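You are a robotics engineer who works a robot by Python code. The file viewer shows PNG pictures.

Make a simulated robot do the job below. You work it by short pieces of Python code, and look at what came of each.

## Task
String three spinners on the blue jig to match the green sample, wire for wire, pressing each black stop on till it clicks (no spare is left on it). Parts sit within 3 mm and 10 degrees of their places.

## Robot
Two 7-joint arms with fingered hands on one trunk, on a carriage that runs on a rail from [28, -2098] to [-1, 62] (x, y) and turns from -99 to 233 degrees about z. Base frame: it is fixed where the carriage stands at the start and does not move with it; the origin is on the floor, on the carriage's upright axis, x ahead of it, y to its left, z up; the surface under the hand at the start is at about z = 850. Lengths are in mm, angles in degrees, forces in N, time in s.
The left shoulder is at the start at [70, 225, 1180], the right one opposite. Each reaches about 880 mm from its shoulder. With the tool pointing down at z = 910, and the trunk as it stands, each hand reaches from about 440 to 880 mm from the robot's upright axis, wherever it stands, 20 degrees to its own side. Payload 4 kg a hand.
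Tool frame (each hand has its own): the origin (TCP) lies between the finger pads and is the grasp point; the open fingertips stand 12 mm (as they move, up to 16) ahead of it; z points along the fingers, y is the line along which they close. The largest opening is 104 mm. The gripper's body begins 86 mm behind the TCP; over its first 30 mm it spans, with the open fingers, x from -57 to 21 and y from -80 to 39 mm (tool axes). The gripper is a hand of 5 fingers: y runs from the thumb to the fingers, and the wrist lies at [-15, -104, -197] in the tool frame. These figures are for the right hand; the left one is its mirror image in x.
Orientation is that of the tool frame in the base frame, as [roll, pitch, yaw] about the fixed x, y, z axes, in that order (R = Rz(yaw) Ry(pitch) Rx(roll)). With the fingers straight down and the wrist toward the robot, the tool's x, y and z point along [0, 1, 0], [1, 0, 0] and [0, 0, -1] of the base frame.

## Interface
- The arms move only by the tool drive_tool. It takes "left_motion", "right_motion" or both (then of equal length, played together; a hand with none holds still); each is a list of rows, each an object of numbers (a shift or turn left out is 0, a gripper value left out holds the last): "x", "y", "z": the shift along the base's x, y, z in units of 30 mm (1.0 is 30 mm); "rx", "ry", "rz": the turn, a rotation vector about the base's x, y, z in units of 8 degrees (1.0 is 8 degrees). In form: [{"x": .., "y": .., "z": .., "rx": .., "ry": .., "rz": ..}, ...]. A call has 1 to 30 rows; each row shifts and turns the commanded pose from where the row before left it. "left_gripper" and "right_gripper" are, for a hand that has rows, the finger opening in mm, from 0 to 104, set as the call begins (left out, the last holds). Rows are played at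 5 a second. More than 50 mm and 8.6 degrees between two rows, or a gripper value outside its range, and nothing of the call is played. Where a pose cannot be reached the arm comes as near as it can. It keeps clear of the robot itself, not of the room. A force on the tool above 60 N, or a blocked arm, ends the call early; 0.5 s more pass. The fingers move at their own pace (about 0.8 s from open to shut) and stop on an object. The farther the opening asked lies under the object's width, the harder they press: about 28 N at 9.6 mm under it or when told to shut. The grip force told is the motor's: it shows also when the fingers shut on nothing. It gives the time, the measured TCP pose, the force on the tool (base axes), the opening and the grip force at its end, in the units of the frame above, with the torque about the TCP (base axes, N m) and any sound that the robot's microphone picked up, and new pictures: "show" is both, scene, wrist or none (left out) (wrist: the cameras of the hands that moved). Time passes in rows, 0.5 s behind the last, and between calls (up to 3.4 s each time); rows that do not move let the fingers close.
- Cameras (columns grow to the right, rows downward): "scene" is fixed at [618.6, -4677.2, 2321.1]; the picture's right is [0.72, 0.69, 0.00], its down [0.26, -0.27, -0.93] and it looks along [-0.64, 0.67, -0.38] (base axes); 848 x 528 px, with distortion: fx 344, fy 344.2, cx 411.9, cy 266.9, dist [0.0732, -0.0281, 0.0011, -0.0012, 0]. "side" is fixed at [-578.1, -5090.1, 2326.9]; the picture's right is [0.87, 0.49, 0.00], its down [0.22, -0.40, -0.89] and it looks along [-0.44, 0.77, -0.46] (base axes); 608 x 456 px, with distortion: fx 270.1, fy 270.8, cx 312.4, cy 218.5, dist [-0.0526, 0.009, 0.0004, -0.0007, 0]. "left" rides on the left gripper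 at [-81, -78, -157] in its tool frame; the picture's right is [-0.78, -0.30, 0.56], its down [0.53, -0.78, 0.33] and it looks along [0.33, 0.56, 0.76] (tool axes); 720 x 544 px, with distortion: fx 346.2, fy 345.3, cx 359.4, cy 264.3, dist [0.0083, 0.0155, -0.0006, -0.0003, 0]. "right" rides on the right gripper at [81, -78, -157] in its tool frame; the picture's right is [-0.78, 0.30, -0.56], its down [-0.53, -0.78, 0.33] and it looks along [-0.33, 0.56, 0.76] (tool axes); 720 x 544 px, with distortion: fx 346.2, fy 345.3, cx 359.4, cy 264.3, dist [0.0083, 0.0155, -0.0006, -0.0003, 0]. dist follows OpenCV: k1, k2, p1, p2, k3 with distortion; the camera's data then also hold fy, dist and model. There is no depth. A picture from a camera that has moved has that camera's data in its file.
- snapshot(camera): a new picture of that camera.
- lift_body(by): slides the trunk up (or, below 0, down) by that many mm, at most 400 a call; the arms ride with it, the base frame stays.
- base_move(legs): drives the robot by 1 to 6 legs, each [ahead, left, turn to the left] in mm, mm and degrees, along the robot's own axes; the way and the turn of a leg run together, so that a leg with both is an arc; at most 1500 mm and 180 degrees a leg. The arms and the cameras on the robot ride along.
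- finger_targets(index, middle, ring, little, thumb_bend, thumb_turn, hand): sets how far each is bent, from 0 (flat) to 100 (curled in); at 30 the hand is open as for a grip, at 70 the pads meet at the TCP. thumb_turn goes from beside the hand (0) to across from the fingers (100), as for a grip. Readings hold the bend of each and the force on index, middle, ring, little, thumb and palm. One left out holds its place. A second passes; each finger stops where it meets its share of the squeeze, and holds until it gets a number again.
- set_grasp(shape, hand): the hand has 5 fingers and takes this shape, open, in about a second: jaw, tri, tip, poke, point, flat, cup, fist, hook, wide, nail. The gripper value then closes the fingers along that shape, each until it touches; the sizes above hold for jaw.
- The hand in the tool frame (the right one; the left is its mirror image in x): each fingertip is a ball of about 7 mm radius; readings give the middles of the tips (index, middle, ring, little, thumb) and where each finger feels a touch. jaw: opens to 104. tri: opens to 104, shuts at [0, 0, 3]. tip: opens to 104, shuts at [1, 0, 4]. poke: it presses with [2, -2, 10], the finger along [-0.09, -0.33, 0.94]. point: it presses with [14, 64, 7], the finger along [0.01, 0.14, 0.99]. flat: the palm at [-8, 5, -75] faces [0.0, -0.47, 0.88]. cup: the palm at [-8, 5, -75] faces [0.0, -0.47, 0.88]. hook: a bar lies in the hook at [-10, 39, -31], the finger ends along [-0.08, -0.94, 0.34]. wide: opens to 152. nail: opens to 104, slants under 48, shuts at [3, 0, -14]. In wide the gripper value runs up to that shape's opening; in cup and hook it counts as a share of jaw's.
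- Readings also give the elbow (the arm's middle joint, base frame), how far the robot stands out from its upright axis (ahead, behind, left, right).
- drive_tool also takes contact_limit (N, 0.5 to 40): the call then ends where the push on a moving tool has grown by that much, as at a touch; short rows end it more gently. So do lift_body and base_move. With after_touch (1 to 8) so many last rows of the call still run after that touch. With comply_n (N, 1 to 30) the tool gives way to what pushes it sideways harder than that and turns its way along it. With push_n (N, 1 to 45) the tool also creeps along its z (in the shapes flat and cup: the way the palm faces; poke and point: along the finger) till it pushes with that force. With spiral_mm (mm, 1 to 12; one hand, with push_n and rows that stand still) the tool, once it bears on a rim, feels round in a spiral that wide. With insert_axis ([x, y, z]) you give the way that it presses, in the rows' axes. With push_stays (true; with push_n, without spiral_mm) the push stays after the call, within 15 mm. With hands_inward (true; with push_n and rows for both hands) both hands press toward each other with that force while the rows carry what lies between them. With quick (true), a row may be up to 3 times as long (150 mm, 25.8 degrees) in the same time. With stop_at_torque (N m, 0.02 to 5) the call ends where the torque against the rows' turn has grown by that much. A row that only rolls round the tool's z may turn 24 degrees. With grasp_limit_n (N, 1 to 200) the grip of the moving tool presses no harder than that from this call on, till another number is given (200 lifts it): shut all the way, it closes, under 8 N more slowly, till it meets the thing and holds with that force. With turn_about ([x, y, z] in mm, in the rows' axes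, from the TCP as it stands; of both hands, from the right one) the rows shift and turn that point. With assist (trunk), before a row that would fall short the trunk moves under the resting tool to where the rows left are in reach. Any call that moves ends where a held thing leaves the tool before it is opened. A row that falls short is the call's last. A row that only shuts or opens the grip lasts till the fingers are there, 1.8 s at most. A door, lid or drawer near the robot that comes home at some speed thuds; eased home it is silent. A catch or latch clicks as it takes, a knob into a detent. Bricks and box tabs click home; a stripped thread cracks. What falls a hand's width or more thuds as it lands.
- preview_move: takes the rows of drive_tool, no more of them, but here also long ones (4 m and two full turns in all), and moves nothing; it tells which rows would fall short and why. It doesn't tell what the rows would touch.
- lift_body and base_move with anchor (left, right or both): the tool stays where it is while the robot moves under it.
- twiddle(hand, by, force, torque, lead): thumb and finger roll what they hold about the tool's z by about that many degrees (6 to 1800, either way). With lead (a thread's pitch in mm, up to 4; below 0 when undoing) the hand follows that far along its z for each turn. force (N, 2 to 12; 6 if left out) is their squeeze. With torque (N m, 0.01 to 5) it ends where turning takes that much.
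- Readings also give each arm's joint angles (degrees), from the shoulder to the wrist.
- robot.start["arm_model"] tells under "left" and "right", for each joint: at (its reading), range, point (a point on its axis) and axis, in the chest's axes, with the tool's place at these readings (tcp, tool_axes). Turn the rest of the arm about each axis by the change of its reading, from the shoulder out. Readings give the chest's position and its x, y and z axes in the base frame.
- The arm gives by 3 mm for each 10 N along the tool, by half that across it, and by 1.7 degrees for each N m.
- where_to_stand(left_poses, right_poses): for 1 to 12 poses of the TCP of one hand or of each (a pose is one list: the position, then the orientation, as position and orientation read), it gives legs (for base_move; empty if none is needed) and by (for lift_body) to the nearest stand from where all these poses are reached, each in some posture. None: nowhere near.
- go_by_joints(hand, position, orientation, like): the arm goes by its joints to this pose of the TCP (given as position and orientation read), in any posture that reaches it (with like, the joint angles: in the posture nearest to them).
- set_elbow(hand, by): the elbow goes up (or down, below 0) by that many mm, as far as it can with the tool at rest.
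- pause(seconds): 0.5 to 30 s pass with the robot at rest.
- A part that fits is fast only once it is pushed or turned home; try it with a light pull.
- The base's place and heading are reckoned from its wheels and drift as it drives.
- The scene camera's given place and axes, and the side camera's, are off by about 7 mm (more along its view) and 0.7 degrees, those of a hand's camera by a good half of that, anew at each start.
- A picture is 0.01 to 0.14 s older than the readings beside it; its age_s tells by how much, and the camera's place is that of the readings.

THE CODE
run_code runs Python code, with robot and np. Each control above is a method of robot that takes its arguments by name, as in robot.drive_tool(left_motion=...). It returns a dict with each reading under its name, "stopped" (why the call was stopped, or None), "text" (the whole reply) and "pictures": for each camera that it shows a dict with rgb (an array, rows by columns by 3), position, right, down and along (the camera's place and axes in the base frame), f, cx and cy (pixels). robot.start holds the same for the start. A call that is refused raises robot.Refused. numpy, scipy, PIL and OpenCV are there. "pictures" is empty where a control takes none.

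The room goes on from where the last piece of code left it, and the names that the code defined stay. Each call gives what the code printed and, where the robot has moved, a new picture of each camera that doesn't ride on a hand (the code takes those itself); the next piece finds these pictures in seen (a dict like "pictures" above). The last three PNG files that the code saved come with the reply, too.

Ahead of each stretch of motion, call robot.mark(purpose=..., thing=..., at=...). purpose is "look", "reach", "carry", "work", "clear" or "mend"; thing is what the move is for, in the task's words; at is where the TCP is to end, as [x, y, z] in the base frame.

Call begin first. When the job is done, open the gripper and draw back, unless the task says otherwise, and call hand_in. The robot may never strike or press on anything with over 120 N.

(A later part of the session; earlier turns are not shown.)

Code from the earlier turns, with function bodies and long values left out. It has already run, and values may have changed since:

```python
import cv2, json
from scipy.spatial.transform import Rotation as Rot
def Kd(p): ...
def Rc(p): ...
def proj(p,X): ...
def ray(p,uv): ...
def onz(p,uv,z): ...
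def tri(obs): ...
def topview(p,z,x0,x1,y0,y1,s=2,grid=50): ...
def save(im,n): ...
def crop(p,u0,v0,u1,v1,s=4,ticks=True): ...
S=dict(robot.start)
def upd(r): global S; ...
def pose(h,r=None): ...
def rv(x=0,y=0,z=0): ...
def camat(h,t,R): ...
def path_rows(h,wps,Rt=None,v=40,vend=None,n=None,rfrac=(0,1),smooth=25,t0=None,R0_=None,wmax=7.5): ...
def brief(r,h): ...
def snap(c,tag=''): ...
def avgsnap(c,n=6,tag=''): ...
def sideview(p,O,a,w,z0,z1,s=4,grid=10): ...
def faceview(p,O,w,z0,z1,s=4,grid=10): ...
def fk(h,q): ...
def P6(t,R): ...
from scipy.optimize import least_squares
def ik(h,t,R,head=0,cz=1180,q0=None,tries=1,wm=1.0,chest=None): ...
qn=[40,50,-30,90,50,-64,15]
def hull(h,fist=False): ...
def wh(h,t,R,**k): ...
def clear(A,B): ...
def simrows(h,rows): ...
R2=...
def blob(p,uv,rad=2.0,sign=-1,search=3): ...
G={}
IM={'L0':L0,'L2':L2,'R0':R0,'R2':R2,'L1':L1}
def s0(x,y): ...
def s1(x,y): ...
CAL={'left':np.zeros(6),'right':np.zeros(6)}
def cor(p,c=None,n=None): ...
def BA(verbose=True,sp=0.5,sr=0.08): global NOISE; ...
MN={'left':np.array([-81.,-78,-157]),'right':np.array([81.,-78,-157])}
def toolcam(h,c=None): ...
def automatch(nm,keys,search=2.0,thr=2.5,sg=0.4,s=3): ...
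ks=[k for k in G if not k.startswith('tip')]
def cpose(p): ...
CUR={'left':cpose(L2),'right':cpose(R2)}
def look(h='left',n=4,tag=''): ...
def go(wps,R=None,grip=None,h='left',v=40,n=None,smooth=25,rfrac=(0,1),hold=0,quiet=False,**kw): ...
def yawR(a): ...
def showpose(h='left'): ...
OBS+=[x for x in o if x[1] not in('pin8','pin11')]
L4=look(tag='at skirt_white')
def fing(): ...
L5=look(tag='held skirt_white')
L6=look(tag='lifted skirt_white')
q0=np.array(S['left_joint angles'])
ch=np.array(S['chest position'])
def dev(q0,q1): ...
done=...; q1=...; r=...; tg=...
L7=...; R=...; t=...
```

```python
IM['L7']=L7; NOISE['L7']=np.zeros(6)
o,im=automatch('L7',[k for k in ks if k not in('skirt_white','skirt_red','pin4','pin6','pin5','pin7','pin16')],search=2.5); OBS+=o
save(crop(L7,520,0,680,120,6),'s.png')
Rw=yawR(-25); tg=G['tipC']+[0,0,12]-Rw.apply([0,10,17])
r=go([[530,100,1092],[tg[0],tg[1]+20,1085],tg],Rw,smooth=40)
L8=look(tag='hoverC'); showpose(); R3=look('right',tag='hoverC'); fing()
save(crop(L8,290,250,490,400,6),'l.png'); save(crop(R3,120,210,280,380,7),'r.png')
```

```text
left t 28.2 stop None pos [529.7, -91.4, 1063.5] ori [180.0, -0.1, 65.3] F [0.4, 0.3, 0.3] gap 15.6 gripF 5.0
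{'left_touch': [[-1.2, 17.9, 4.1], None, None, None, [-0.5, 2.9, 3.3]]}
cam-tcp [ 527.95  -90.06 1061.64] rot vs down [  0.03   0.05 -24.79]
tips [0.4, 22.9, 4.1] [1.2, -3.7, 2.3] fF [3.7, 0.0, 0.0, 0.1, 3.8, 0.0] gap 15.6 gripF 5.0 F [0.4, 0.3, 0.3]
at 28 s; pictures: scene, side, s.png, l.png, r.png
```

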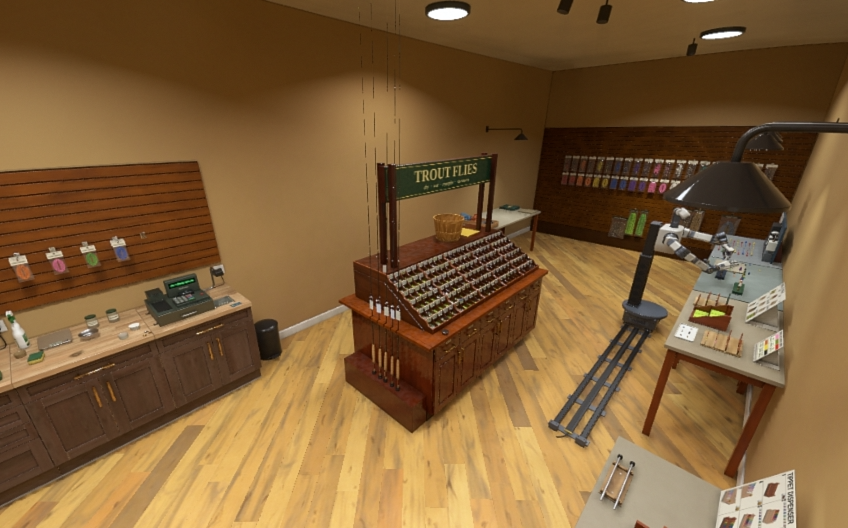

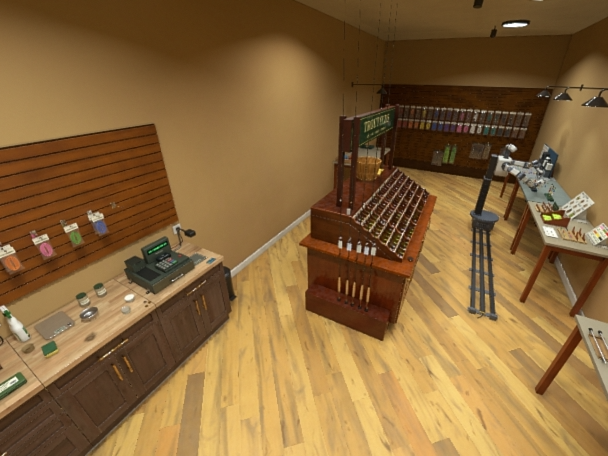

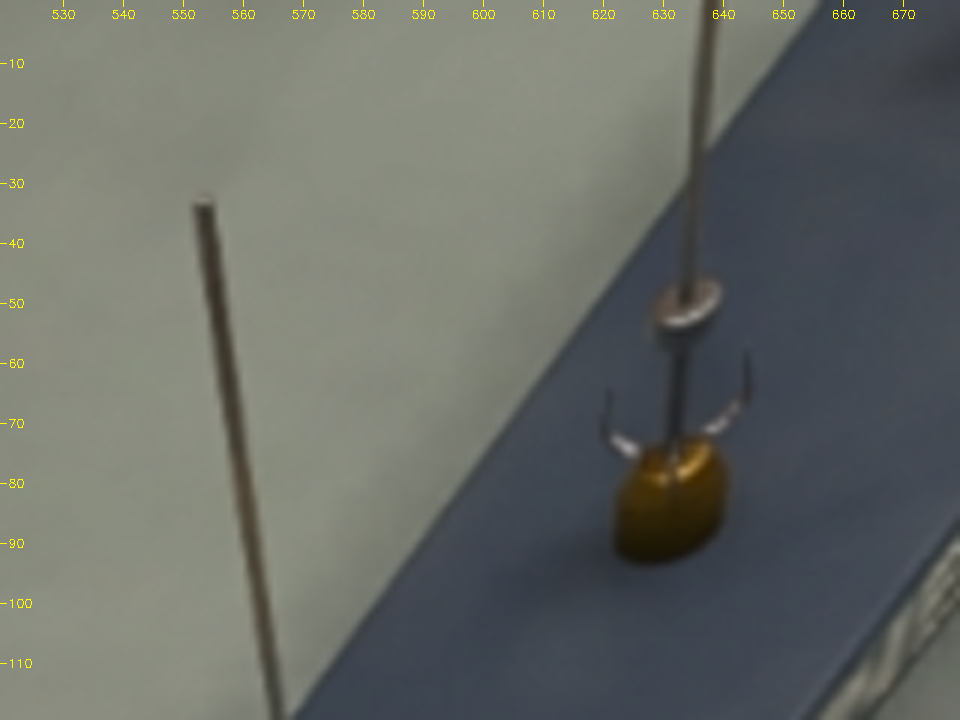

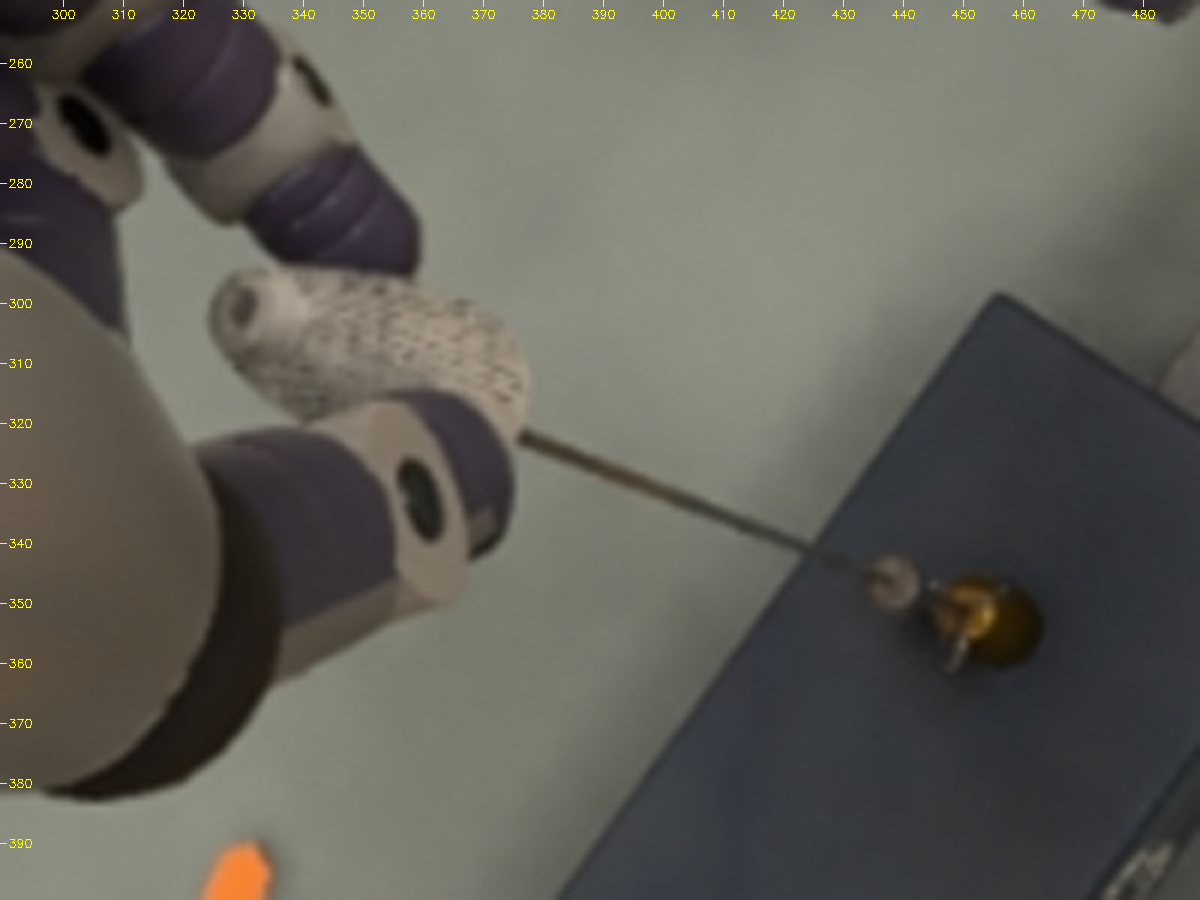

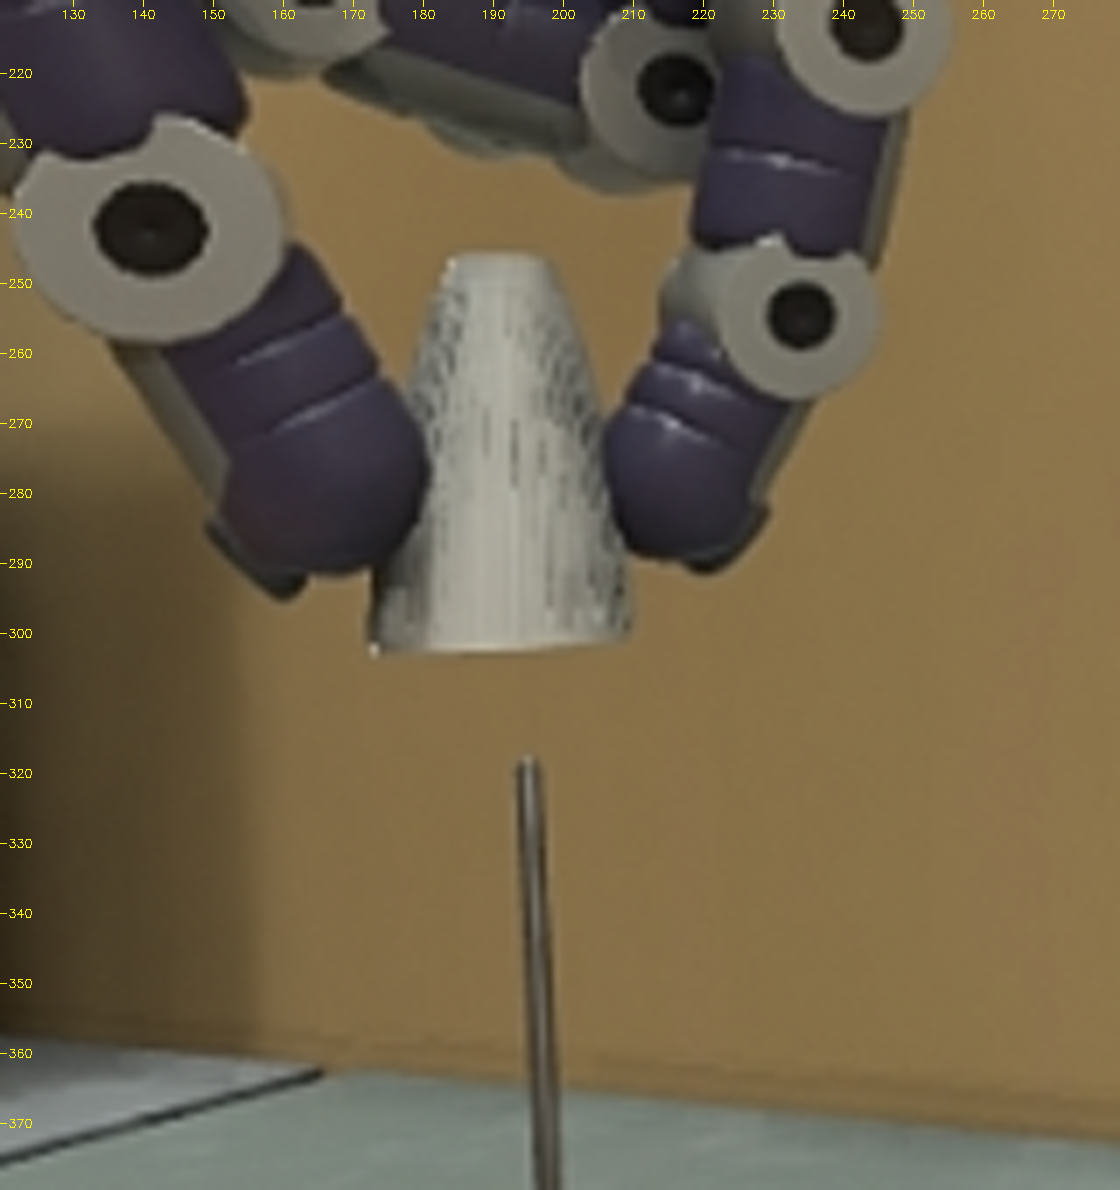

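```python
OBS+=[('L7','tipA',np.array([553.2,32.6]),0.5)]
for nm,p in (('L4',L4),('L5',L5),('L6',L6)):
    IM[nm]=p; NOISE[nm]=np.zeros(6)
    o,im=automatch(nm,['skirt_purple','red_b','prop_green','screw_fr','body_gold','yellow_b','pin0','pin1','pin3','pin5','pin2'],search=4,thr=3.5); OBS+=o; print(nm,[x[1] for x in o])
IM['L8']=L8; IM['R3']=R3
OBS+=[('L8','tipC',np.array([376.3,322.0]),0.5),('R3','tipC',np.array([194.4,317.8]),0.4)]
BA(sp=1.0,sr=0.1)
for nm in ['L2','L3','L4','L5','L6','L7','L8']:
    p=IM[nm]; t,R=cpose(p); n=NOISE[nm]; Rn=rv(*n[3:]); tt=p['position']+n[:3]-(Rn*R).apply(MN['left'])
    a,b,_=fk('left',p['S']['left_joint angles'])
    print(nm,'image',tt.round(1),'cam',(t-tt).round(1),'read',(p['S']['left_position']-tt).round(1),'fk',(a+p['S']['chest position']-tt).round(1))
print({k:G[k].round(1).tolist() for k in ['red_b','screw_fr','prop_green','prop_orange','body_gold','tipA','tipB','tipC']})
```

```text
L4 ['skirt_purple', 'red_b', 'prop_green', 'screw_fr', 'pin0', 'pin1', 'pin3', 'pin5']
L5 ['skirt_purple', 'red_b', 'prop_green', 'screw_fr', 'pin0', 'pin1', 'pin3', 'pin5']
L6 ['skirt_purple', 'red_b', 'prop_green', 'screw_fr', 'body_gold', 'yellow_b', 'pin0', 'pin1', 'pin3', 'pin5']
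left [ 2.46  3.37  3.54 -0.13 -0.24 -0.43] [0.62 0.64 1.17 0.13 0.14 0.13]
right [-2.45  1.6  -3.84  0.09 -0.15  0.56] [1.37 1.57 1.65 0.16 0.15 0.13]
L0 [ 0.34 -0.33 -0.21 -0.04 -0.04 -0.  ] rms 0.15 []
L2 [ 0.05  0.3   0.26  0.05  0.02 -0.02] rms 0.07 []
L3 [ 0.27  0.57  0.24  0.01 -0.    0.03] rms 0.11 []
L4 [ 0.4  -0.4   0.79  0.01 -0.02 -0.09] rms 0.14 []
L5 [-0.12 -0.01  0.28 -0.01 -0.    0.02] rms 0.1 []
L6 [-0.73  0.98 -0.91  0.03  0.05  0.05] rms 0.13 []
L7 [-1.21 -0.36 -1.5  -0.01  0.03 -0.02] rms 0.14 []
L8 [ 1.94 -0.58  0.83 -0.01 -0.06 -0.02] rms 0.18 []
R0 [-0.13 -0.13 -0.06 -0.01  0.06  0.02] rms 0.17 []
R2 [-0.36 -0.03 -0.07  0.01 -0.02 -0.06] rms 0.22 []
R3 [-0.11  0.09  0.1   0.   -0.    0.01] rms 0.01 []
F [[-0.1, 0.1], [1.6, 2.2], [0.6, 0.1], [-1.6, -2.3], [-0.3, -0.1]]
L2 image [ 610.5  361.7 1020.9] cam [-0.  -0.4 -0.3] read [ 0.3  0.  -1. ] fk [ 0.7  0.6 -1. ]
L3 image [641.7 345.7 924.6] cam [-0.3 -0.6 -0.2] read [-0.1  0.9 -0.2] fk [ 0.6  0.6 -1.2]
L4 image [641.7 343.2 879.1] cam [-0.6  0.5 -0.8] read [ 1.1  0.3 -0.3] fk [1.1 1.1 0.1]
L5 image [642.4 343.3 879.4] cam [ 0.1  0.  -0.3] read [-0.2  0.1 -0.2] fk [1.1 0.7 0.4]
L6 image [641.9 342.2 940.3] cam [ 0.9 -1.2  1. ] read [0.6 1.  0.9] fk [ 1.1 -0.5  1.2]
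L7 image [ 499.   310.  1080.2] cam [1.3 0.4 1.6] read [-0.1  0.6 -0.3] fk [-0.   0.1  0.2]
L8 image [ 530.1  -90.7 1062.6] cam [-2.1  0.7 -0.9] read [-0.4 -0.7  0.9] fk [-2.1 -0.   0.7]
{'red_b': [597.5, 316.2, 874.6], 'screw_fr': [691.3, 195.4, 862.5], 'prop_green': [590.9, 227.4, 872.2], 'prop_orange': [634.8, 66.7, 858.9], 'body_gold': [630.9, 141.7, 873.5], 'tipA': [537.1, 88.7, 1035.9], 'tipB': [537.9, -1.5, 1035.5], 'tipC': [538.3, -92.9, 1034.9]}
at 28 s; pictures: none, as the robot has not moved
```

```python
from scipy.spatial import ConvexHull
from scipy.ndimage import map_coordinates
PROF={'skirt':[(0,9.5),(5,9.4),(11,8.8),(18,7.5),(25,5.8),(32,3.7)],
      'body':[(0,6.2),(4,6.9),(9,6.9),(15,6.1),(20,4.9),(24,3.6)],
      'bead':[(6+7*np.sin(a),7*np.cos(a)) for a in np.linspace(-1.03,1.03,11)],
      'stop':[(0,6),(12.5,6),(15,3.6)],'prop':[(0,3.6),(9.5,3.6)]}
def samp_(img,uv): return np.stack([map_coordinates(img[...,c],[uv[...,1],uv[...,0]],order=3,mode='nearest',prefilter=False) for c in range(3)],-1)
def pre(p):
    if 'spl' not in p:
        from scipy.ndimage import spline_filter
        p['spl']=np.stack([spline_filter(p['rgb'][...,c].astype(float),3) for c in range(3)],-1)
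    return p['spl']
def axR(tilt): return Rot.from_rotvec(np.radians([-tilt[1],tilt[0],0]))   # tilt = lean of the top toward +x, +y
def rings(kind):
    a=np.linspace(0,2*np.pi,48,endpoint=False)
    return np.array([[r*np.cos(t),r*np.sin(t),h] for h,r in PROF[kind] for t in a])
def silh(q,kind,B,tilt,step=1.2):
    Pb=rings(kind); uv=proj(q,axR(tilt).apply(Pb)+B); iv=ConvexHull(uv).vertices; iv=np.r_[iv,iv[0]]
    s=np.r_[0,np.cumsum(np.linalg.norm(np.diff(uv[iv],axis=0),axis=1))]; ss=np.arange(0,s[-1],step)
    P3=np.stack([np.interp(ss,s,Pb[iv][:,i]) for i in range(3)],1); u=proj(q,axR(tilt).apply(P3)+B)
    tg=np.roll(u,-1,0)-np.roll(u,1,0); tg/=np.linalg.norm(tg,axis=1)[:,None]; nr=np.stack([tg[:,1],-tg[:,0]],1)
    if ((u-u.mean(0))*nr).sum()<0: nr=-nr
    return P3,u,nr
def edges(p,u,nr,rng_):
    d=np.arange(-rng_-1,rng_+1.01,0.25); tg=np.stack([-nr[:,1],nr[:,0]],1)
    pr=sum(samp_(pre(p),u[:,None]+d[None,:,None]*nr[:,None]+k*tg[:,None]) for k in(-.8,0,.8))/3
    g=np.linalg.norm(pr[:,4:]-pr[:,:-4],axis=2); dd=d[2:-2]; w=g*np.exp(-.5*(dd/(rng_*1.0))**2)
    i=w.argmax(1); off=[];st=[]
    for k,j in enumerate(i):
        while 0<j<len(dd)-1 and max(g[k,j-1],g[k,j+1])>g[k,j]: j+=1 if g[k,j+1]>g[k,j-1] else -1
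        if j in(0,len(dd)-1): off.append(0);st.append(0);continue
        a,b,c=g[k,j-1:j+2]; off.append(dd[j]+0.25*0.5*(a-c)/min(a-2*b+c,-1e-6)); st.append(b)
    return np.array(off),np.array(st)
def fingerballs(t,R,tips):
    i=np.array(tips[0],float); th=np.array(tips[4],float); i[0]=th[0]=0; out=[]
    for f in np.linspace(0,1,6):
        out.append(np.r_[t+R.apply(i+f*np.array([0,9,-16])),7.2+1.5*f]); out.append(np.r_[t+R.apply(th+f*np.array([0,-14,-20])),8.6+3*f])
    return np.array(out)
def occluded(q,u,balls,marg=1.5):
    m=np.zeros(len(u),bool)
    for b in balls:
        X=np.array([ray(q,x) for x in u]) if m is None else None
    K,D=Kd(q); n=cv2.undistortPoints(u[:,None].astype(float),K,D)[:,0]; d=np.c_[n,np.ones(len(n))]@Rc(q); d/=np.linalg.norm(d,axis=1)[:,None]
    for b in balls:
        v=b[:3]-q['position']; m|=np.linalg.norm(np.cross(d,v),axis=1)<b[3]+marg*0.5
    return m
def wireoff(q,T,z0,z1,search=6):
    zs=np.arange(z0,z1,-1.0); X=np.c_[np.full(len(zs),T[0]),np.full(len(zs),T[1]),zs]; u=proj(q,X)
    tg=u[-1]-u[0]; tg/=np.linalg.norm(tg); nr=np.array([-tg[1],tg[0]]); d=np.arange(-search-5,search+5.01,0.1)
    pr=samp_(pre(q),u[:,None]+d[None,:,None]*nr); pr=np.median(pr,0)
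    w=0.9*np.linalg.norm(proj(q,X[0]+np.cross(X[0]-q['position'],[0,0,1])/np.linalg.norm(np.cross(X[0]-q['position'],[0,0,1])))[0]-u[0])
    from scipy.ndimage import median_filter,gaussian_filter1d
    k=int(10*(w+1.6)); dif=np.linalg.norm(pr-median_filter(pr,size=(4*k+1,1),mode='nearest'),axis=1)
    sm=gaussian_filter1d(dif,10*w*0.8); sm[abs(d)>search]=0; c=d[sm.argmax()]
    for _ in range(4):
        m=abs(d-c)<w+1.2; ww=np.minimum(dif[m],dif[m].max()*0.6); c=(d[m]*ww).sum()/ww.sum()
    return c,nr,u,dif.max()
def shiftcam(q,X,uv):
    # move the camera sideways so that X is seen at uv
    d=ray(q,uv); v=X-q['position']; q=dict(q); q['position']=X-d*(v@d); return q
def fitpart(views,kind,B,tilt,balls,hole=None,ranges=(4,3,2,1.5,1.5),tsig=8,thr=7,excl=None,tilt0=None,zprior=None):
    x=np.r_[B,tilt,np.zeros(len(views))]; H=PROF[kind][-1][0]; tilt0=np.zeros(2) if tilt0 is None else np.array(tilt0,float)
    for rg in ranges:
        E=[]
        for vi,q in enumerate(views):
            P3,u,nr=silh(q,kind,x[:3],x[3:5]); off,st=edges(q,u+x[5+vi]*nr,nr,rg); ok=(st>thr)
            if balls is not None: ok&=~occluded(q,u,balls)
            if excl: ok&=~excl(vi,P3,u,x)
            E.append((P3[ok],(u+(off+x[5+vi])[:,None]*nr)[ok],nr[ok],np.minimum(1,st[ok]/20)))
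        def res(x):
            o=[]; Ra=axR(x[3:5])
            for vi,(q,(P3,e,nr,w)) in enumerate(zip(views,E)):
                if len(P3): o.append((((proj(q,Ra.apply(P3)+x[:3])-e)*nr).sum(1)+x[5+vi])*w/0.5)
            if hole is not None: o.append((proj(views[0],x[:3]+Ra.apply([0,0,H]))[0]-hole)/0.2)
            o.append((x[3:5]-tilt0)/tsig); o.append(x[5:]/0.15)
            if zprior is not None: o.append([(x[2]-zprior)/0.02])
            return np.concatenate(o)
        s=least_squares(res,x,loss='soft_l1',f_scale=1.0); x=s.x
    sd=np.sqrt(np.diag(np.linalg.pinv(s.jac.T@s.jac)))
    return x,sd,E
def overlay(q,kind,x,E,T=None,hw=45,s=7,cen=None):
    c=proj(q,x[:3]+[0,0,PROF[kind][-1][0]*0.3])[0] if cen is None else cen
    u0=int(np.clip(c[0]-hw,0,720-2*hw)); v0=int(np.clip(c[1]-hw,0,544-2*hw)); im=crop(q,u0,v0,u0+2*hw,v0+2*hw,s)
    f=lambda a:tuple((((np.array(a)-[u0,v0]+.5)*s-.5)*8).round().astype(int))
    _,u,_=silh(q,kind,x[:3],x[3:5],2.5)
    for a in u: cv2.circle(im,f(a),8,(0,255,255),-1,cv2.LINE_AA,3)
    if E is not None:
        for a in E[1]: cv2.circle(im,f(a),8,(255,0,255),-1,cv2.LINE_AA,3)
    for h in (0,PROF[kind][-1][0]): cv2.circle(im,f(proj(q,x[:3]+axR(x[3:5]).apply([0,0,h]))[0]),20,(255,255,0),1,cv2.LINE_AA,3)
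    if T is not None:
        for dz in (0,-10,-20,-30): cv2.circle(im,f(proj(q,T+[0,0,dz])[0]),12,(0,255,0),-1,cv2.LINE_AA,3)
    return im
T=G['tipC'].copy()
qL=shiftcam(cor(L8),T,[376.3,322.0]); qR=shiftcam(cor(R3),T,[194.4,317.8])
for q,z0,z1 in((qL,T[2]-4,T[2]-45),(qR,T[2]-3,T[2]-22),(qR,T[2]-30,T[2]-90)):
    c,nr,u,st=wireoff(q,T,z0,z1); print('wire off',round(c,2),nr.round(2),round(st))
tl,Rl=cpose(L8); tl=qL['position']-Rl.apply(toolcam('left')['position'])
balls=fingerballs(tl,Rl,S['left_fingertips'])
hole,c=blob(L8,(329.5,301),rad=3.3,search=4); print(hole)
x,sd,E=fitpart([qL,qR],'skirt',tl+Rl.apply([0,10,17]),[0,0],balls,hole); print((x[:3]-T).round(2),x[3:].round(2),sd.round(2),'tool',Rl.inv().apply(x[:3]-tl).round(1))
save(np.hstack([overlay(qL,'skirt',x,E[0],T),overlay(qR,'skirt',x,E[1],T)]),'l.png')
```

```text
wire off 0.41 [-0.36  0.93] 104
wire off -0.46 [-1.    0.05] 82
wire off -0.38 [-1.    0.05] 140
[330.3125 300.4375]
[ 3.83  0.05 10.21] [-7.12  1.09 -0.18 -0.3 ] [0.16 0.19 0.11 0.52 0.63 0.2  0.1 ] tool [ 3.2 11.8 17.8]
at 28 s; pictures: l.png
```

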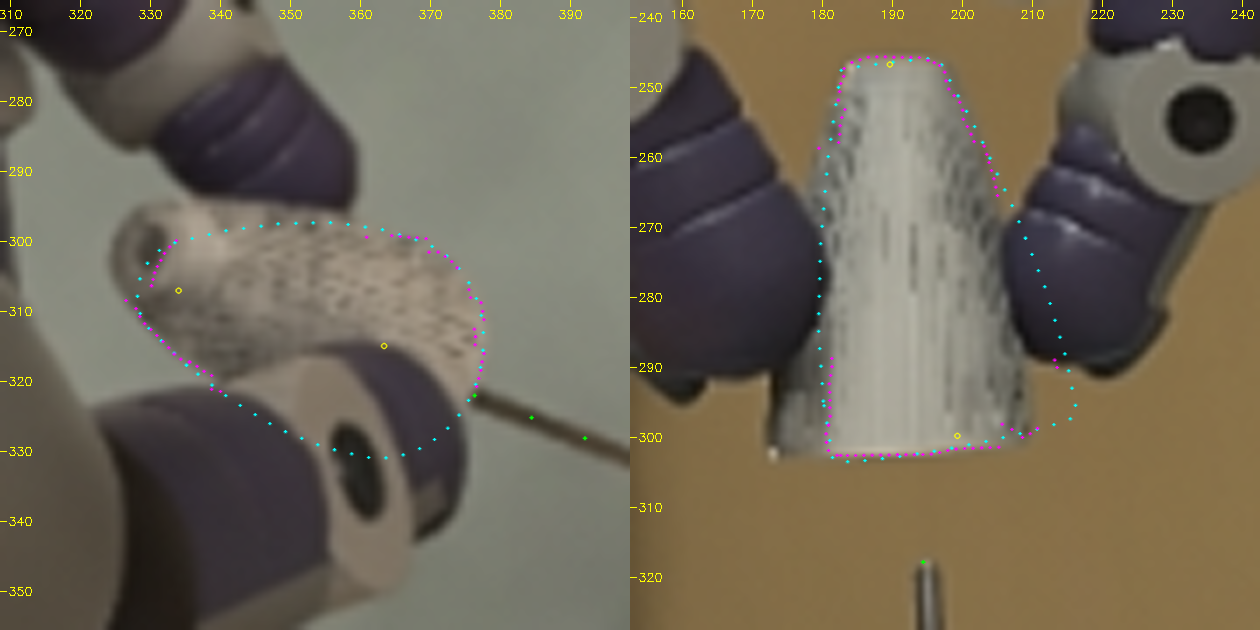

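```python
def edges(p,u,nr,rng_):
    d=np.arange(-rng_-1,rng_+1.01,0.25); tg=np.stack([-nr[:,1],nr[:,0]],1)
    pr=sum(samp_(pre(p),u[:,None]+d[None,:,None]*nr[:,None]+k*tg[:,None]) for k in(-.8,0,.8))/3
    g=np.linalg.norm(pr[:,4:]-pr[:,:-4],axis=2); dd=d[2:-2]; off=[];st=[]
    for k in range(len(u)):
        pk=[j for j in range(1,len(dd)-1) if g[k,j]>=g[k,j-1] and g[k,j]>g[k,j+1] and g[k,j]>max(5,0.4*g[k].max())]
        if not pk: off.append(0);st.append(0);continue
        j=pk[-1]; a,b,c=g[k,j-1:j+2]; off.append(dd[j]+0.25*0.5*(a-c)/min(a-2*b+c,-1e-6)); st.append(b)
    return np.array(off),np.array(st)
def alignwire(q,T,z0,z1):
    for _ in range(2):
        c,nr,u,st=wireoff(q,T,z0,z1); q=shiftcam(q,T,proj(q,T)[0]+c*nr)
    return q
qL=alignwire(qL,T,T[2]-4,T[2]-40); qR=alignwire(qR,T,T[2]-3,T[2]-22)
top,e=tri([(qL,(330,300.6)),(qR,(190.3,246.3))]); print(top-T,e)
x,sd,E=fitpart([qL,qR],'skirt',top-[0,0,32],[0,0],balls,np.array([330,300.6]),ranges=(3,2.5,2,1.5,1.5)); print((x[:3]-T).round(2),x[3:].round(2),sd.round(2),'tool',Rl.inv().apply(x[:3]-tl).round(1))
save(np.hstack([overlay(qL,'skirt',x,E[0],T),overlay(qR,'skirt',x,E[1],T)]),'l.png')
```

```text
[ 1.63446327e+00 -1.00577280e-02  4.31398763e+01] [array([1.3, 3.4]), array([ 3.1, -1.5])]
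[ 1.96  1.58 10.22] [-2.64 -2.35 -0.05  0.27] [0.19 0.17 0.09 0.54 0.53 0.14 0.1 ] tool [ 3.8  9.4 17.7]
at 28 s; pictures: l.png
```

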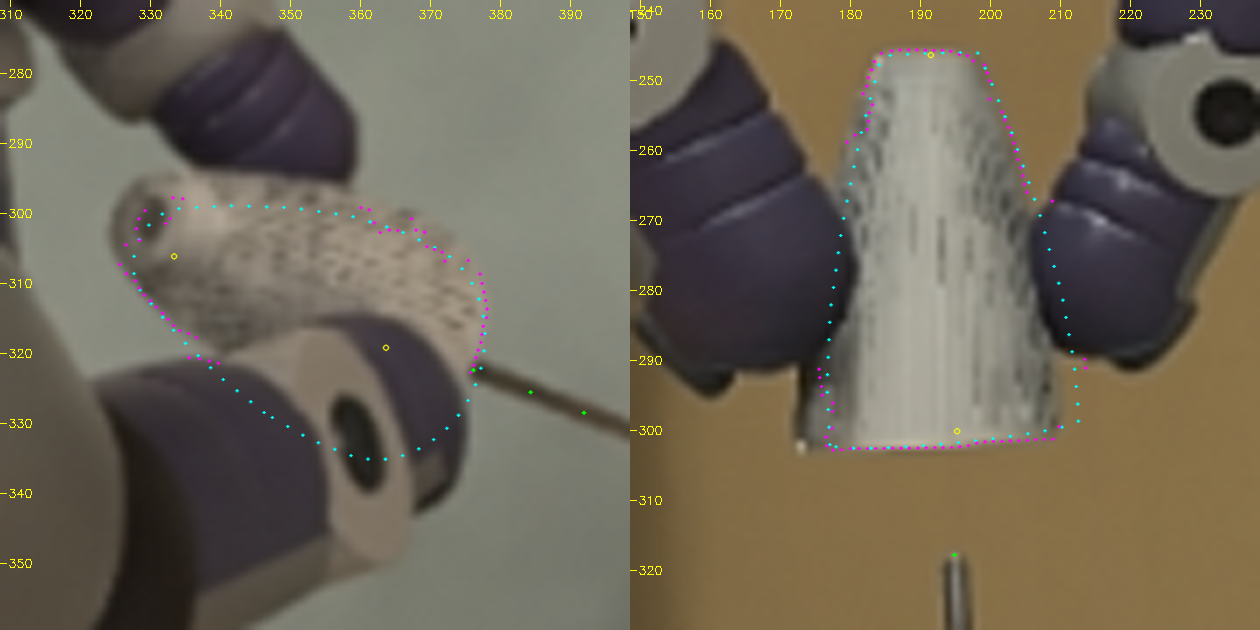

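```python
OBS=[o for o in OBS if not(o[0]=='L8')]
OBS=[(a,b,np.array([194.8,317.8]),d) if (b=='tipC' and a in('R2','R3')) else (a,b,c,d) for a,b,c,d in OBS]
BA(sp=0.9,sr=0.08,verbose=False); print(CAL,{k:G[k].round(1).tolist() for k in ['tipA','tipB','tipC']})
def zon(q,T,uv):
    d=ray(q,uv); v=T[:2]-q['position'][:2]; s=(v@d[:2])/(d[:2]@d[:2]); X=q['position']+s*d; return X[2],np.linalg.norm(X[:2]-T[:2])
for w,uv in (('A',(52.5,460.5)),('B',(115.5,483)),('C',(203.5,515.5))): print(w,zon(cor(R2,n=NOISE['R2']),G['tip'+w],uv))
T=G['tipC'].copy(); qR=alignwire(shiftcam(cor(R3),T,[194.8,317.8]),T,T[2]-3,T[2]-22)
zc=zon(qR,T,(203.5,515.5))[0]; Cc=np.r_[T[:2],zc]; print(T[2]-zc)
qL=shiftcam(cor(L8),Cc,[438.3,346.6]); print(qL['position']-cor(L8)['position'],wireoff(qL,T,T[2]-12,T[2]-45)[0],proj(qL,T))
qL=alignwire(qL,T,T[2]-12,T[2]-45)
top,e=tri([(qL,(330,300.6)),(qR,(190.3,246.3))]); print(top-T,e)
tl=qL['position']-Rl.apply(toolcam('left')['position']); balls=fingerballs(tl,Rl,S['left_fingertips'])
x,sd,E=fitpart([qL,qR],'skirt',top-[0,0,32],[0,0],balls,np.array([330,300.6]),ranges=(3,2.5,2,1.5,1.5)); print((x[:3]-T).round(2),x[3:].round(2),sd.round(2),'tool',Rl.inv().apply(x[:3]-tl).round(1))
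save(np.hstack([overlay(qL,'skirt',x,E[0],T),overlay(qR,'skirt',x,E[1],T)]),'l.png')
```

```text
{'left': array([ 2.24724812,  3.26768612,  3.73942298, -0.09681833, -0.29324918,
       -0.22699036]), 'right': array([-0.69734754, -0.22633956, -3.00547798,  0.18877836, -0.03509953,
        0.71723991])} {'tipA': [538.2, 88.3, 1036.4], 'tipB': [539.3, -2.1, 1036.3], 'tipC': [540.3, -93.5, 1036.0]}
A (np.float64(920.7637904685666), np.float64(0.21487497646757117))
B (np.float64(921.4322018464794), np.float64(0.13433096586943505))
C (np.float64(922.6986125444702), np.float64(0.11561330541409952))
113.10093735114947
[ 0.20570609 -2.81143488 -0.29193489] -0.09944620938465915 [[368.42022886 319.39541739]]
[-2.00944163 -2.38154923 42.10978927] [array([0.1, 0.4]), array([ 0.3, -0.2])]
[-2.87 -1.55  9.88] [ 2.46 -0.94  0.12  0.36] [0.12 0.13 0.06 0.38 0.41 0.12 0.08] tool [ 1.9  9.4 15.5]
at 28 s; pictures: l.png
```

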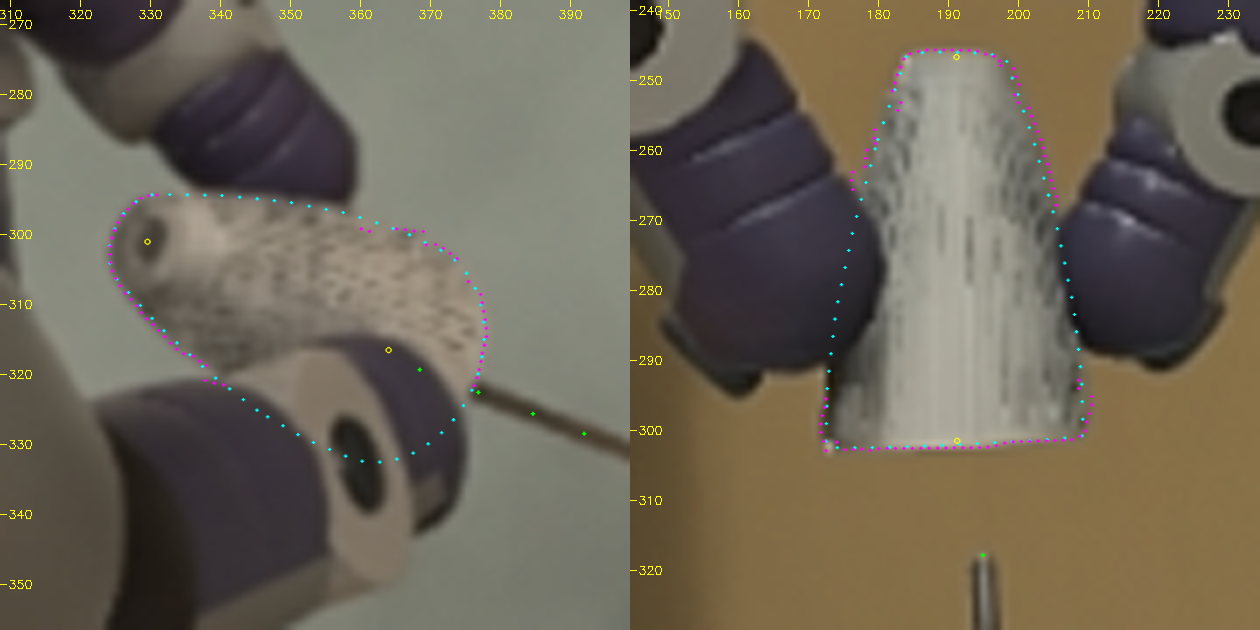

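```python
def planepatch(q,X,hw=16,s=4):
    g=np.arange(-hw,hw,1/s); A,B=np.meshgrid(g,g,indexing='ij')
    uv=proj(q,np.c_[X[0]+A.ravel(),X[1]+B.ravel(),np.full(A.size,X[2])]).reshape(A.shape+(2,)).astype(np.float32)
    return cv2.remap(q['rgb'].astype(np.float32),uv[...,0],uv[...,1],cv2.INTER_CUBIC)
def track(qref,q,X,hw=13,sr=6,s=4):
    def hp(a): return a-cv2.GaussianBlur(a,(0,0),3*s)
    a=hp(planepatch(qref,X,hw+sr,s))[sr*s:-sr*s,sr*s:-sr*s]; b=hp(planepatch(q,X,hw+sr,s))
    m=cv2.matchTemplate(b,np.ascontiguousarray(a),cv2.TM_CCOEFF_NORMED); i,j=np.unravel_index(m[1:-1,1:-1].argmax(),(m.shape[0]-2,m.shape[1]-2)); i+=1;j+=1
    f=lambda a,b,c:0.5*(a-c)/(a-2*b+c)
    d=np.array([i+f(*m[i-1:i+2,j])-sr*s,j+f(*m[i,j-1:j+2])-sr*s,0])/s
    return shiftcam(q,X,proj(q,X+d)[0]),m[i,j]
def tipR(q,T):
    # height of the wire's end in the side view
    zs=np.arange(-5,5,0.05); side=np.cross(T-q['position'],[0,0,1]); side/=np.linalg.norm(side)
    f=lambda o:samp_(pre(q),proj(q,T+o*side+zs[:,None]*[0,0,1.]))
    return zs,f
ST={}
RREF={'C':qR}
def trackR(w,p):
    # align the side camera to the wire: sideways by the wire itself, in height by the neighbouring tips and the jig
    ref=RREF[w]; q=dict(p); q.update({k:ref[k] for k in('position','right','down','along')}); T=G['tip'+w]
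    sh=[]
    for (u0,v0,u1,v1) in RPATCH:
        a=cv2.resize(ref['rgb'][v0:v1,u0:u1],None,fx=4,fy=4,interpolation=cv2.INTER_CUBIC); b=cv2.resize(p['rgb'][v0-6:v1+6,u0-6:u1+6],None,fx=4,fy=4,interpolation=cv2.INTER_CUBIC)
        m=cv2.matchTemplate(b,a,cv2.TM_CCOEFF_NORMED); i,j=np.unravel_index(m[1:-1,1:-1].argmax(),(m.shape[0]-2,m.shape[1]-2)); i+=1;j+=1
        f=lambda a,b,c:0.5*(a-c)/(a-2*b+c)
        sh.append([(j+f(*m[i,j-1:j+2]))/4-6,(i+f(*m[i-1:i+2,j]))/4-6,m[i,j]])
    sh=np.array(sh); d=sh[sh[:,2].argmax(),:2]
    return shiftcam(q,T,proj(ref,T)[0]+d),d
RPATCH=[(28,470,80,530),(95,468,140,536)]
def measure(w,kind,hole='auto',tipuv=None,init=None,ranges=(3,2.5,2,1.5,1.5),refz=895,zl=None,new=True,tsig=8,excl=None,bare=22,thr=7):
    T=G['tip'+w]
    if new: ST['pL']=look(tag='m'+w); ST['pR']=look('right',tag='m'+w)
    pL,pR=ST['pL'],ST['pR']
    qR,d=trackR(w,pR); c0=wireoff(qR,T,T[2]-3,T[2]-bare,3)[0]; qR=alignwire(qR,T,T[2]-3,T[2]-bare)
    if tipuv is not None: qL=shiftcam(cor(pL),T,tipuv); sc=1
    else: qL,sc=track(ST['qL'],cor(pL),np.r_[T[:2],refz])
    zl=zl or (20,55)
    c1=wireoff(qL,T,T[2]-zl[0],T[2]-zl[1],3)[0]; qL=alignwire(qL,T,T[2]-zl[0],T[2]-zl[1])
    Rl=cpose(pL)[1]; tl=qL['position']-Rl.apply(toolcam('left')['position']); balls=fingerballs(tl,Rl,S['left_fingertips'])
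    Bt,At=init if init is not None else ST['inhand']
    a=Rl.apply(At); B=tl+Rl.apply(Bt); tilt=np.degrees(a[:2]); H=PROF[kind][-1][0]
    if isinstance(hole,str): hole=blob(pL,proj(qL,B+a*H)[0],rad=3.3,search=3)[0]
    x,sd,E=fitpart([qL,qR],kind,B,tilt,balls,hole,ranges=ranges,tsig=tsig,excl=excl,thr=thr)
    ST.update(qL=qL,qR=qR,x=x,tl=tl,Rl=Rl,w=w,kind=kind,E=E,inhand=(Rl.inv().apply(x[:3]-tl),Rl.inv().apply(axR(x[3:5]).apply([0,0,1]))))
    CUR['left']=(tl,Rl)
    print('off',(x[:3]-T).round(2),'tilt',x[3:5].round(1),'sd',sd[:5].round(2),'dil',x[5:].round(2),'inhand',ST['inhand'][0].round(1),'| Rshift',d.round(2),round(c0,2),'L',round(sc,2),round(c1,2),'hole res',None if hole is None else (proj(qL,x[:3]+axR(x[3:5]).apply([0,0,H]))[0]-hole).round(1))
    save(np.hstack([overlay(qL,kind,x,E[0],T),overlay(qR,kind,x,E[1],T)]),'m.png'); return x
def servo(gap,fixtilt=1.0,n=3,lateral_first=True,**kw):
    x=ST['x']; T=G['tip'+ST['w']]; tl,Rl=ST['tl'],ST['Rl']
    Rc_=axR(x[3:5]*fixtilt).inv(); tn=T+[0,0,gap]-Rc_.apply(x[:3]-tl); CUR['left']=(tl,Rl)
    return go([tn],Rc_*Rl,n=n,**kw)
ST.update(qL=qL,qR=qR,x=x,tl=tl,Rl=Rl,w='C',kind='skirt',inhand=(Rl.inv().apply(x[:3]-tl),Rl.inv().apply(axR(x[3:5]).apply([0,0,1]))))
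r=servo(2.5)
x=measure('C','skirt',hole=np.array([330,300.6]),refz=915)
```

```text
left t 29.3 stop None pos [531.1, -88.1, 1054.1] ori [177.3, -0.1, 64.6] F [0.1, -0.2, 0.0] gap 15.5 gripF 5.2
{'left_touch': [[-1.1, 18.4, 3.6], None, None, None, [0.6, 3.8, 2.8]]}
off [0.89 0.09 1.97] tilt [0.3 0.5] sd [0.12 0.13 0.07 0.4  0.45] dil [0.32 0.47] inhand [ 2.1  9.8 16.8] | Rshift [-0.08  0.03] -0.03 L 0.86 -0.03 hole res [0.3 0.9]
at 29 s; pictures: scene, side, m.png
```

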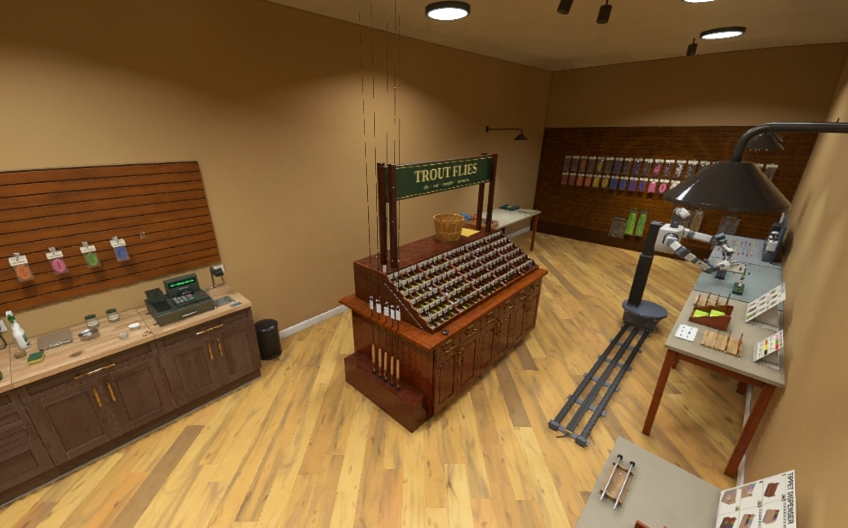

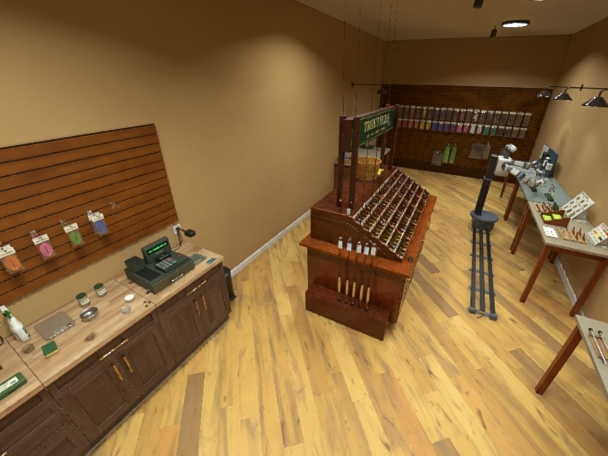

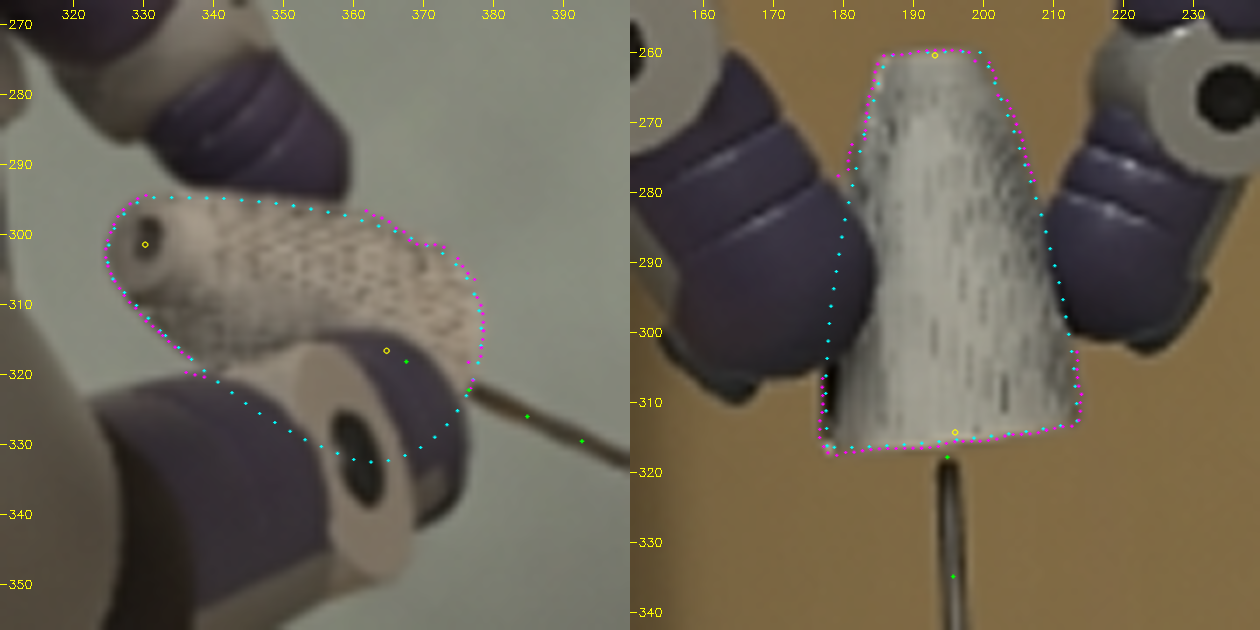

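```python
def insert(depth,lim=2.5,step=3.0,gain=1.0,pre_gap=1.0,dxy=None):
    x=ST['x']; T=G['tip'+ST['w']]; off=x[:3]-T; d=-gain*off[:2] if dxy is None else np.array(dxy)
    dz0=max(0,off[2]-pre_gap); rows=[dict(x=d[0]/30,y=d[1]/30,z=-dz0/30)]
    if np.linalg.norm(d)>0.3: rows.append(dict(x=0))
    rest=off[2]-dz0+depth; k=0
    while rest>1e-6:
        s=min(rest,1.5 if k<2 else step); rows.append(dict(z=-s/30)); rest-=s; k+=1
    rows=[{a:float(b) for a,b in w.items()} for w in rows]
    r=upd(robot.drive_tool(left_motion=rows,contact_limit=lim)); brief(r,'left'); print({k:r[k] for k in r if k not in robot.start and 'joints allow' not in k})
    CUR['left']=(ST['tl']+[d[0],d[1],-off[2]-depth],ST['Rl']); return r
r=insert(10,dxy=[-0.8,-0.05])
x=measure('C','skirt',hole=np.array([330,300.6]),refz=915,zl=(32,65),bare=40)
```

```text
left t 31.1 stop None pos [531.7, -88.6, 1043.0] ori [177.6, -0.1, 64.7] F [-0.3, -0.1, -0.7] gap 15.3 gripF 4.9
{'left_touch': [[-1.1, 17.6, 4.0], None, None, None, [-0.1, 2.9, 3.1]]}
off [ 0.86  0.51 -9.25] tilt [-0.2  0.1] sd [0.14 0.14 0.07 0.43 0.45] dil [0.5  0.47] inhand [ 2.2  9.5 16.4] | Rshift [-0.06 -0.01] -0.06 L 0.91 0.07 hole res [0.3 1.2]
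at 31 s; pictures: scene, side, m.png
```

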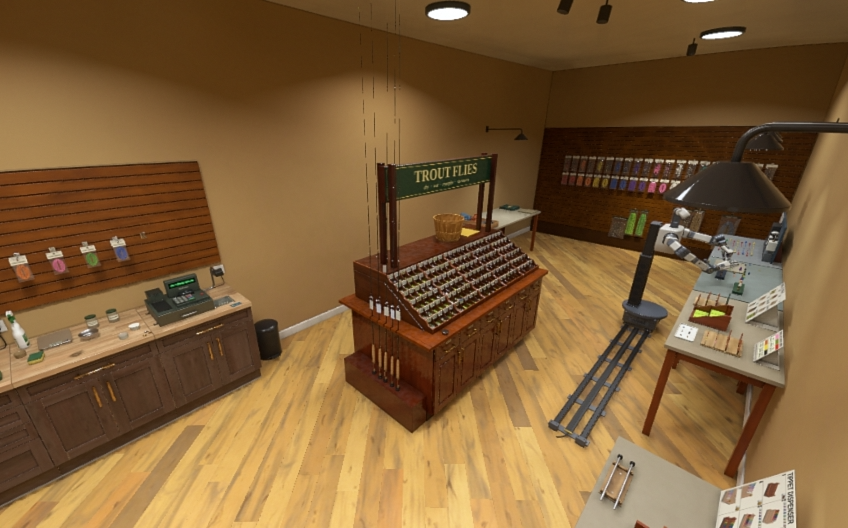

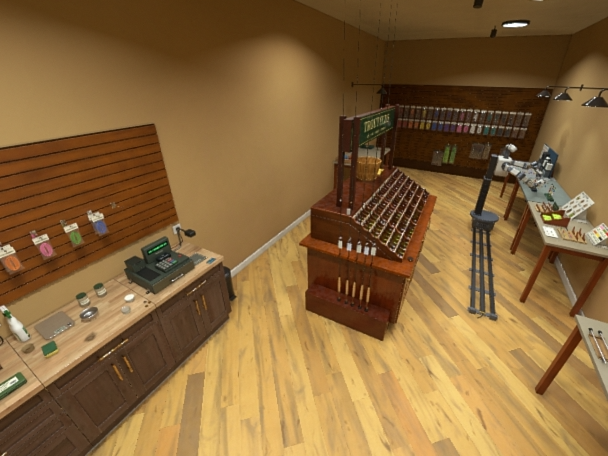

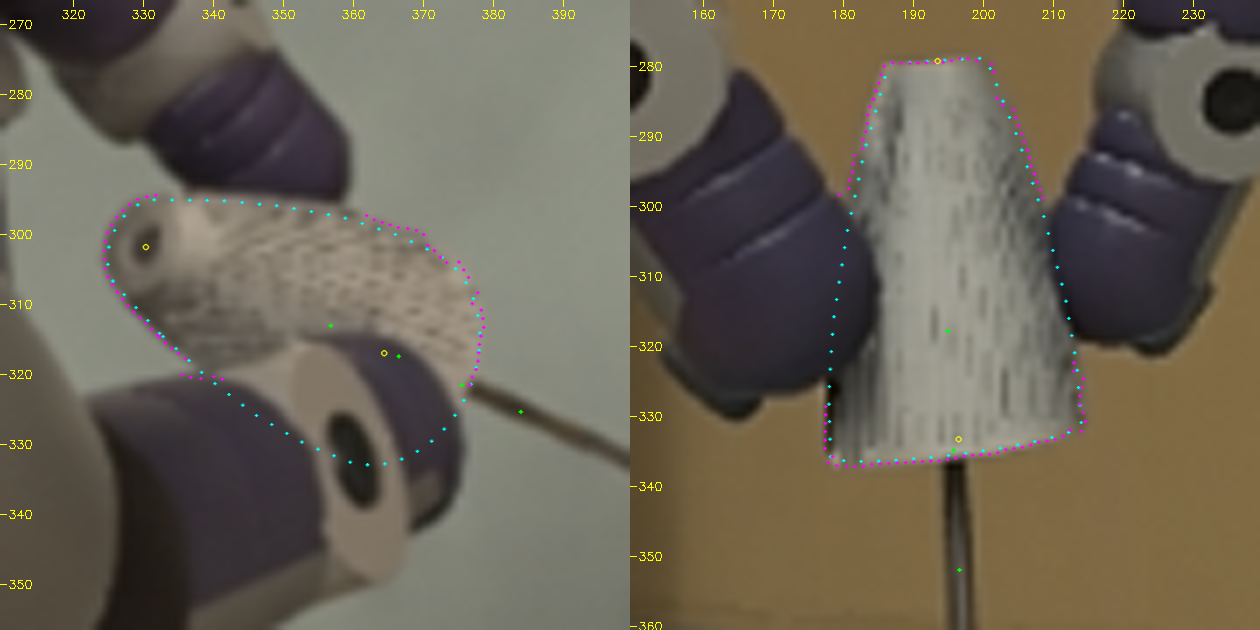

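```python
rows=[dict(x=-0.3/30,y=-0.2/30,z=-4/30)]*2+[dict(z=-4/30)]*3
r=upd(robot.drive_tool(left_motion=rows,contact_limit=3)); brief(r,'left')
x=measure('C','skirt',hole=np.array([330.3,301.4]),refz=915,zl=(52,80),bare=60)
```

```text
left t 32.5 stop None pos [528.7, -88.5, 1023.0] ori [177.6, -0.1, 64.7] F [0.0, -0.2, 0.0] gap 15.0 gripF 4.9
off [  2.11   0.52 -30.32] tilt [0.  0.8] sd [0.14 0.15 0.06 0.42 0.46] dil [0.11 0.54] inhand [ 3.1 11.3 17.9] | Rshift [-0.08 -0.01] -2.12 L 0.82 -0.06 hole res [-1.  -0.5]
at 33 s; pictures: scene, side, m.png
```

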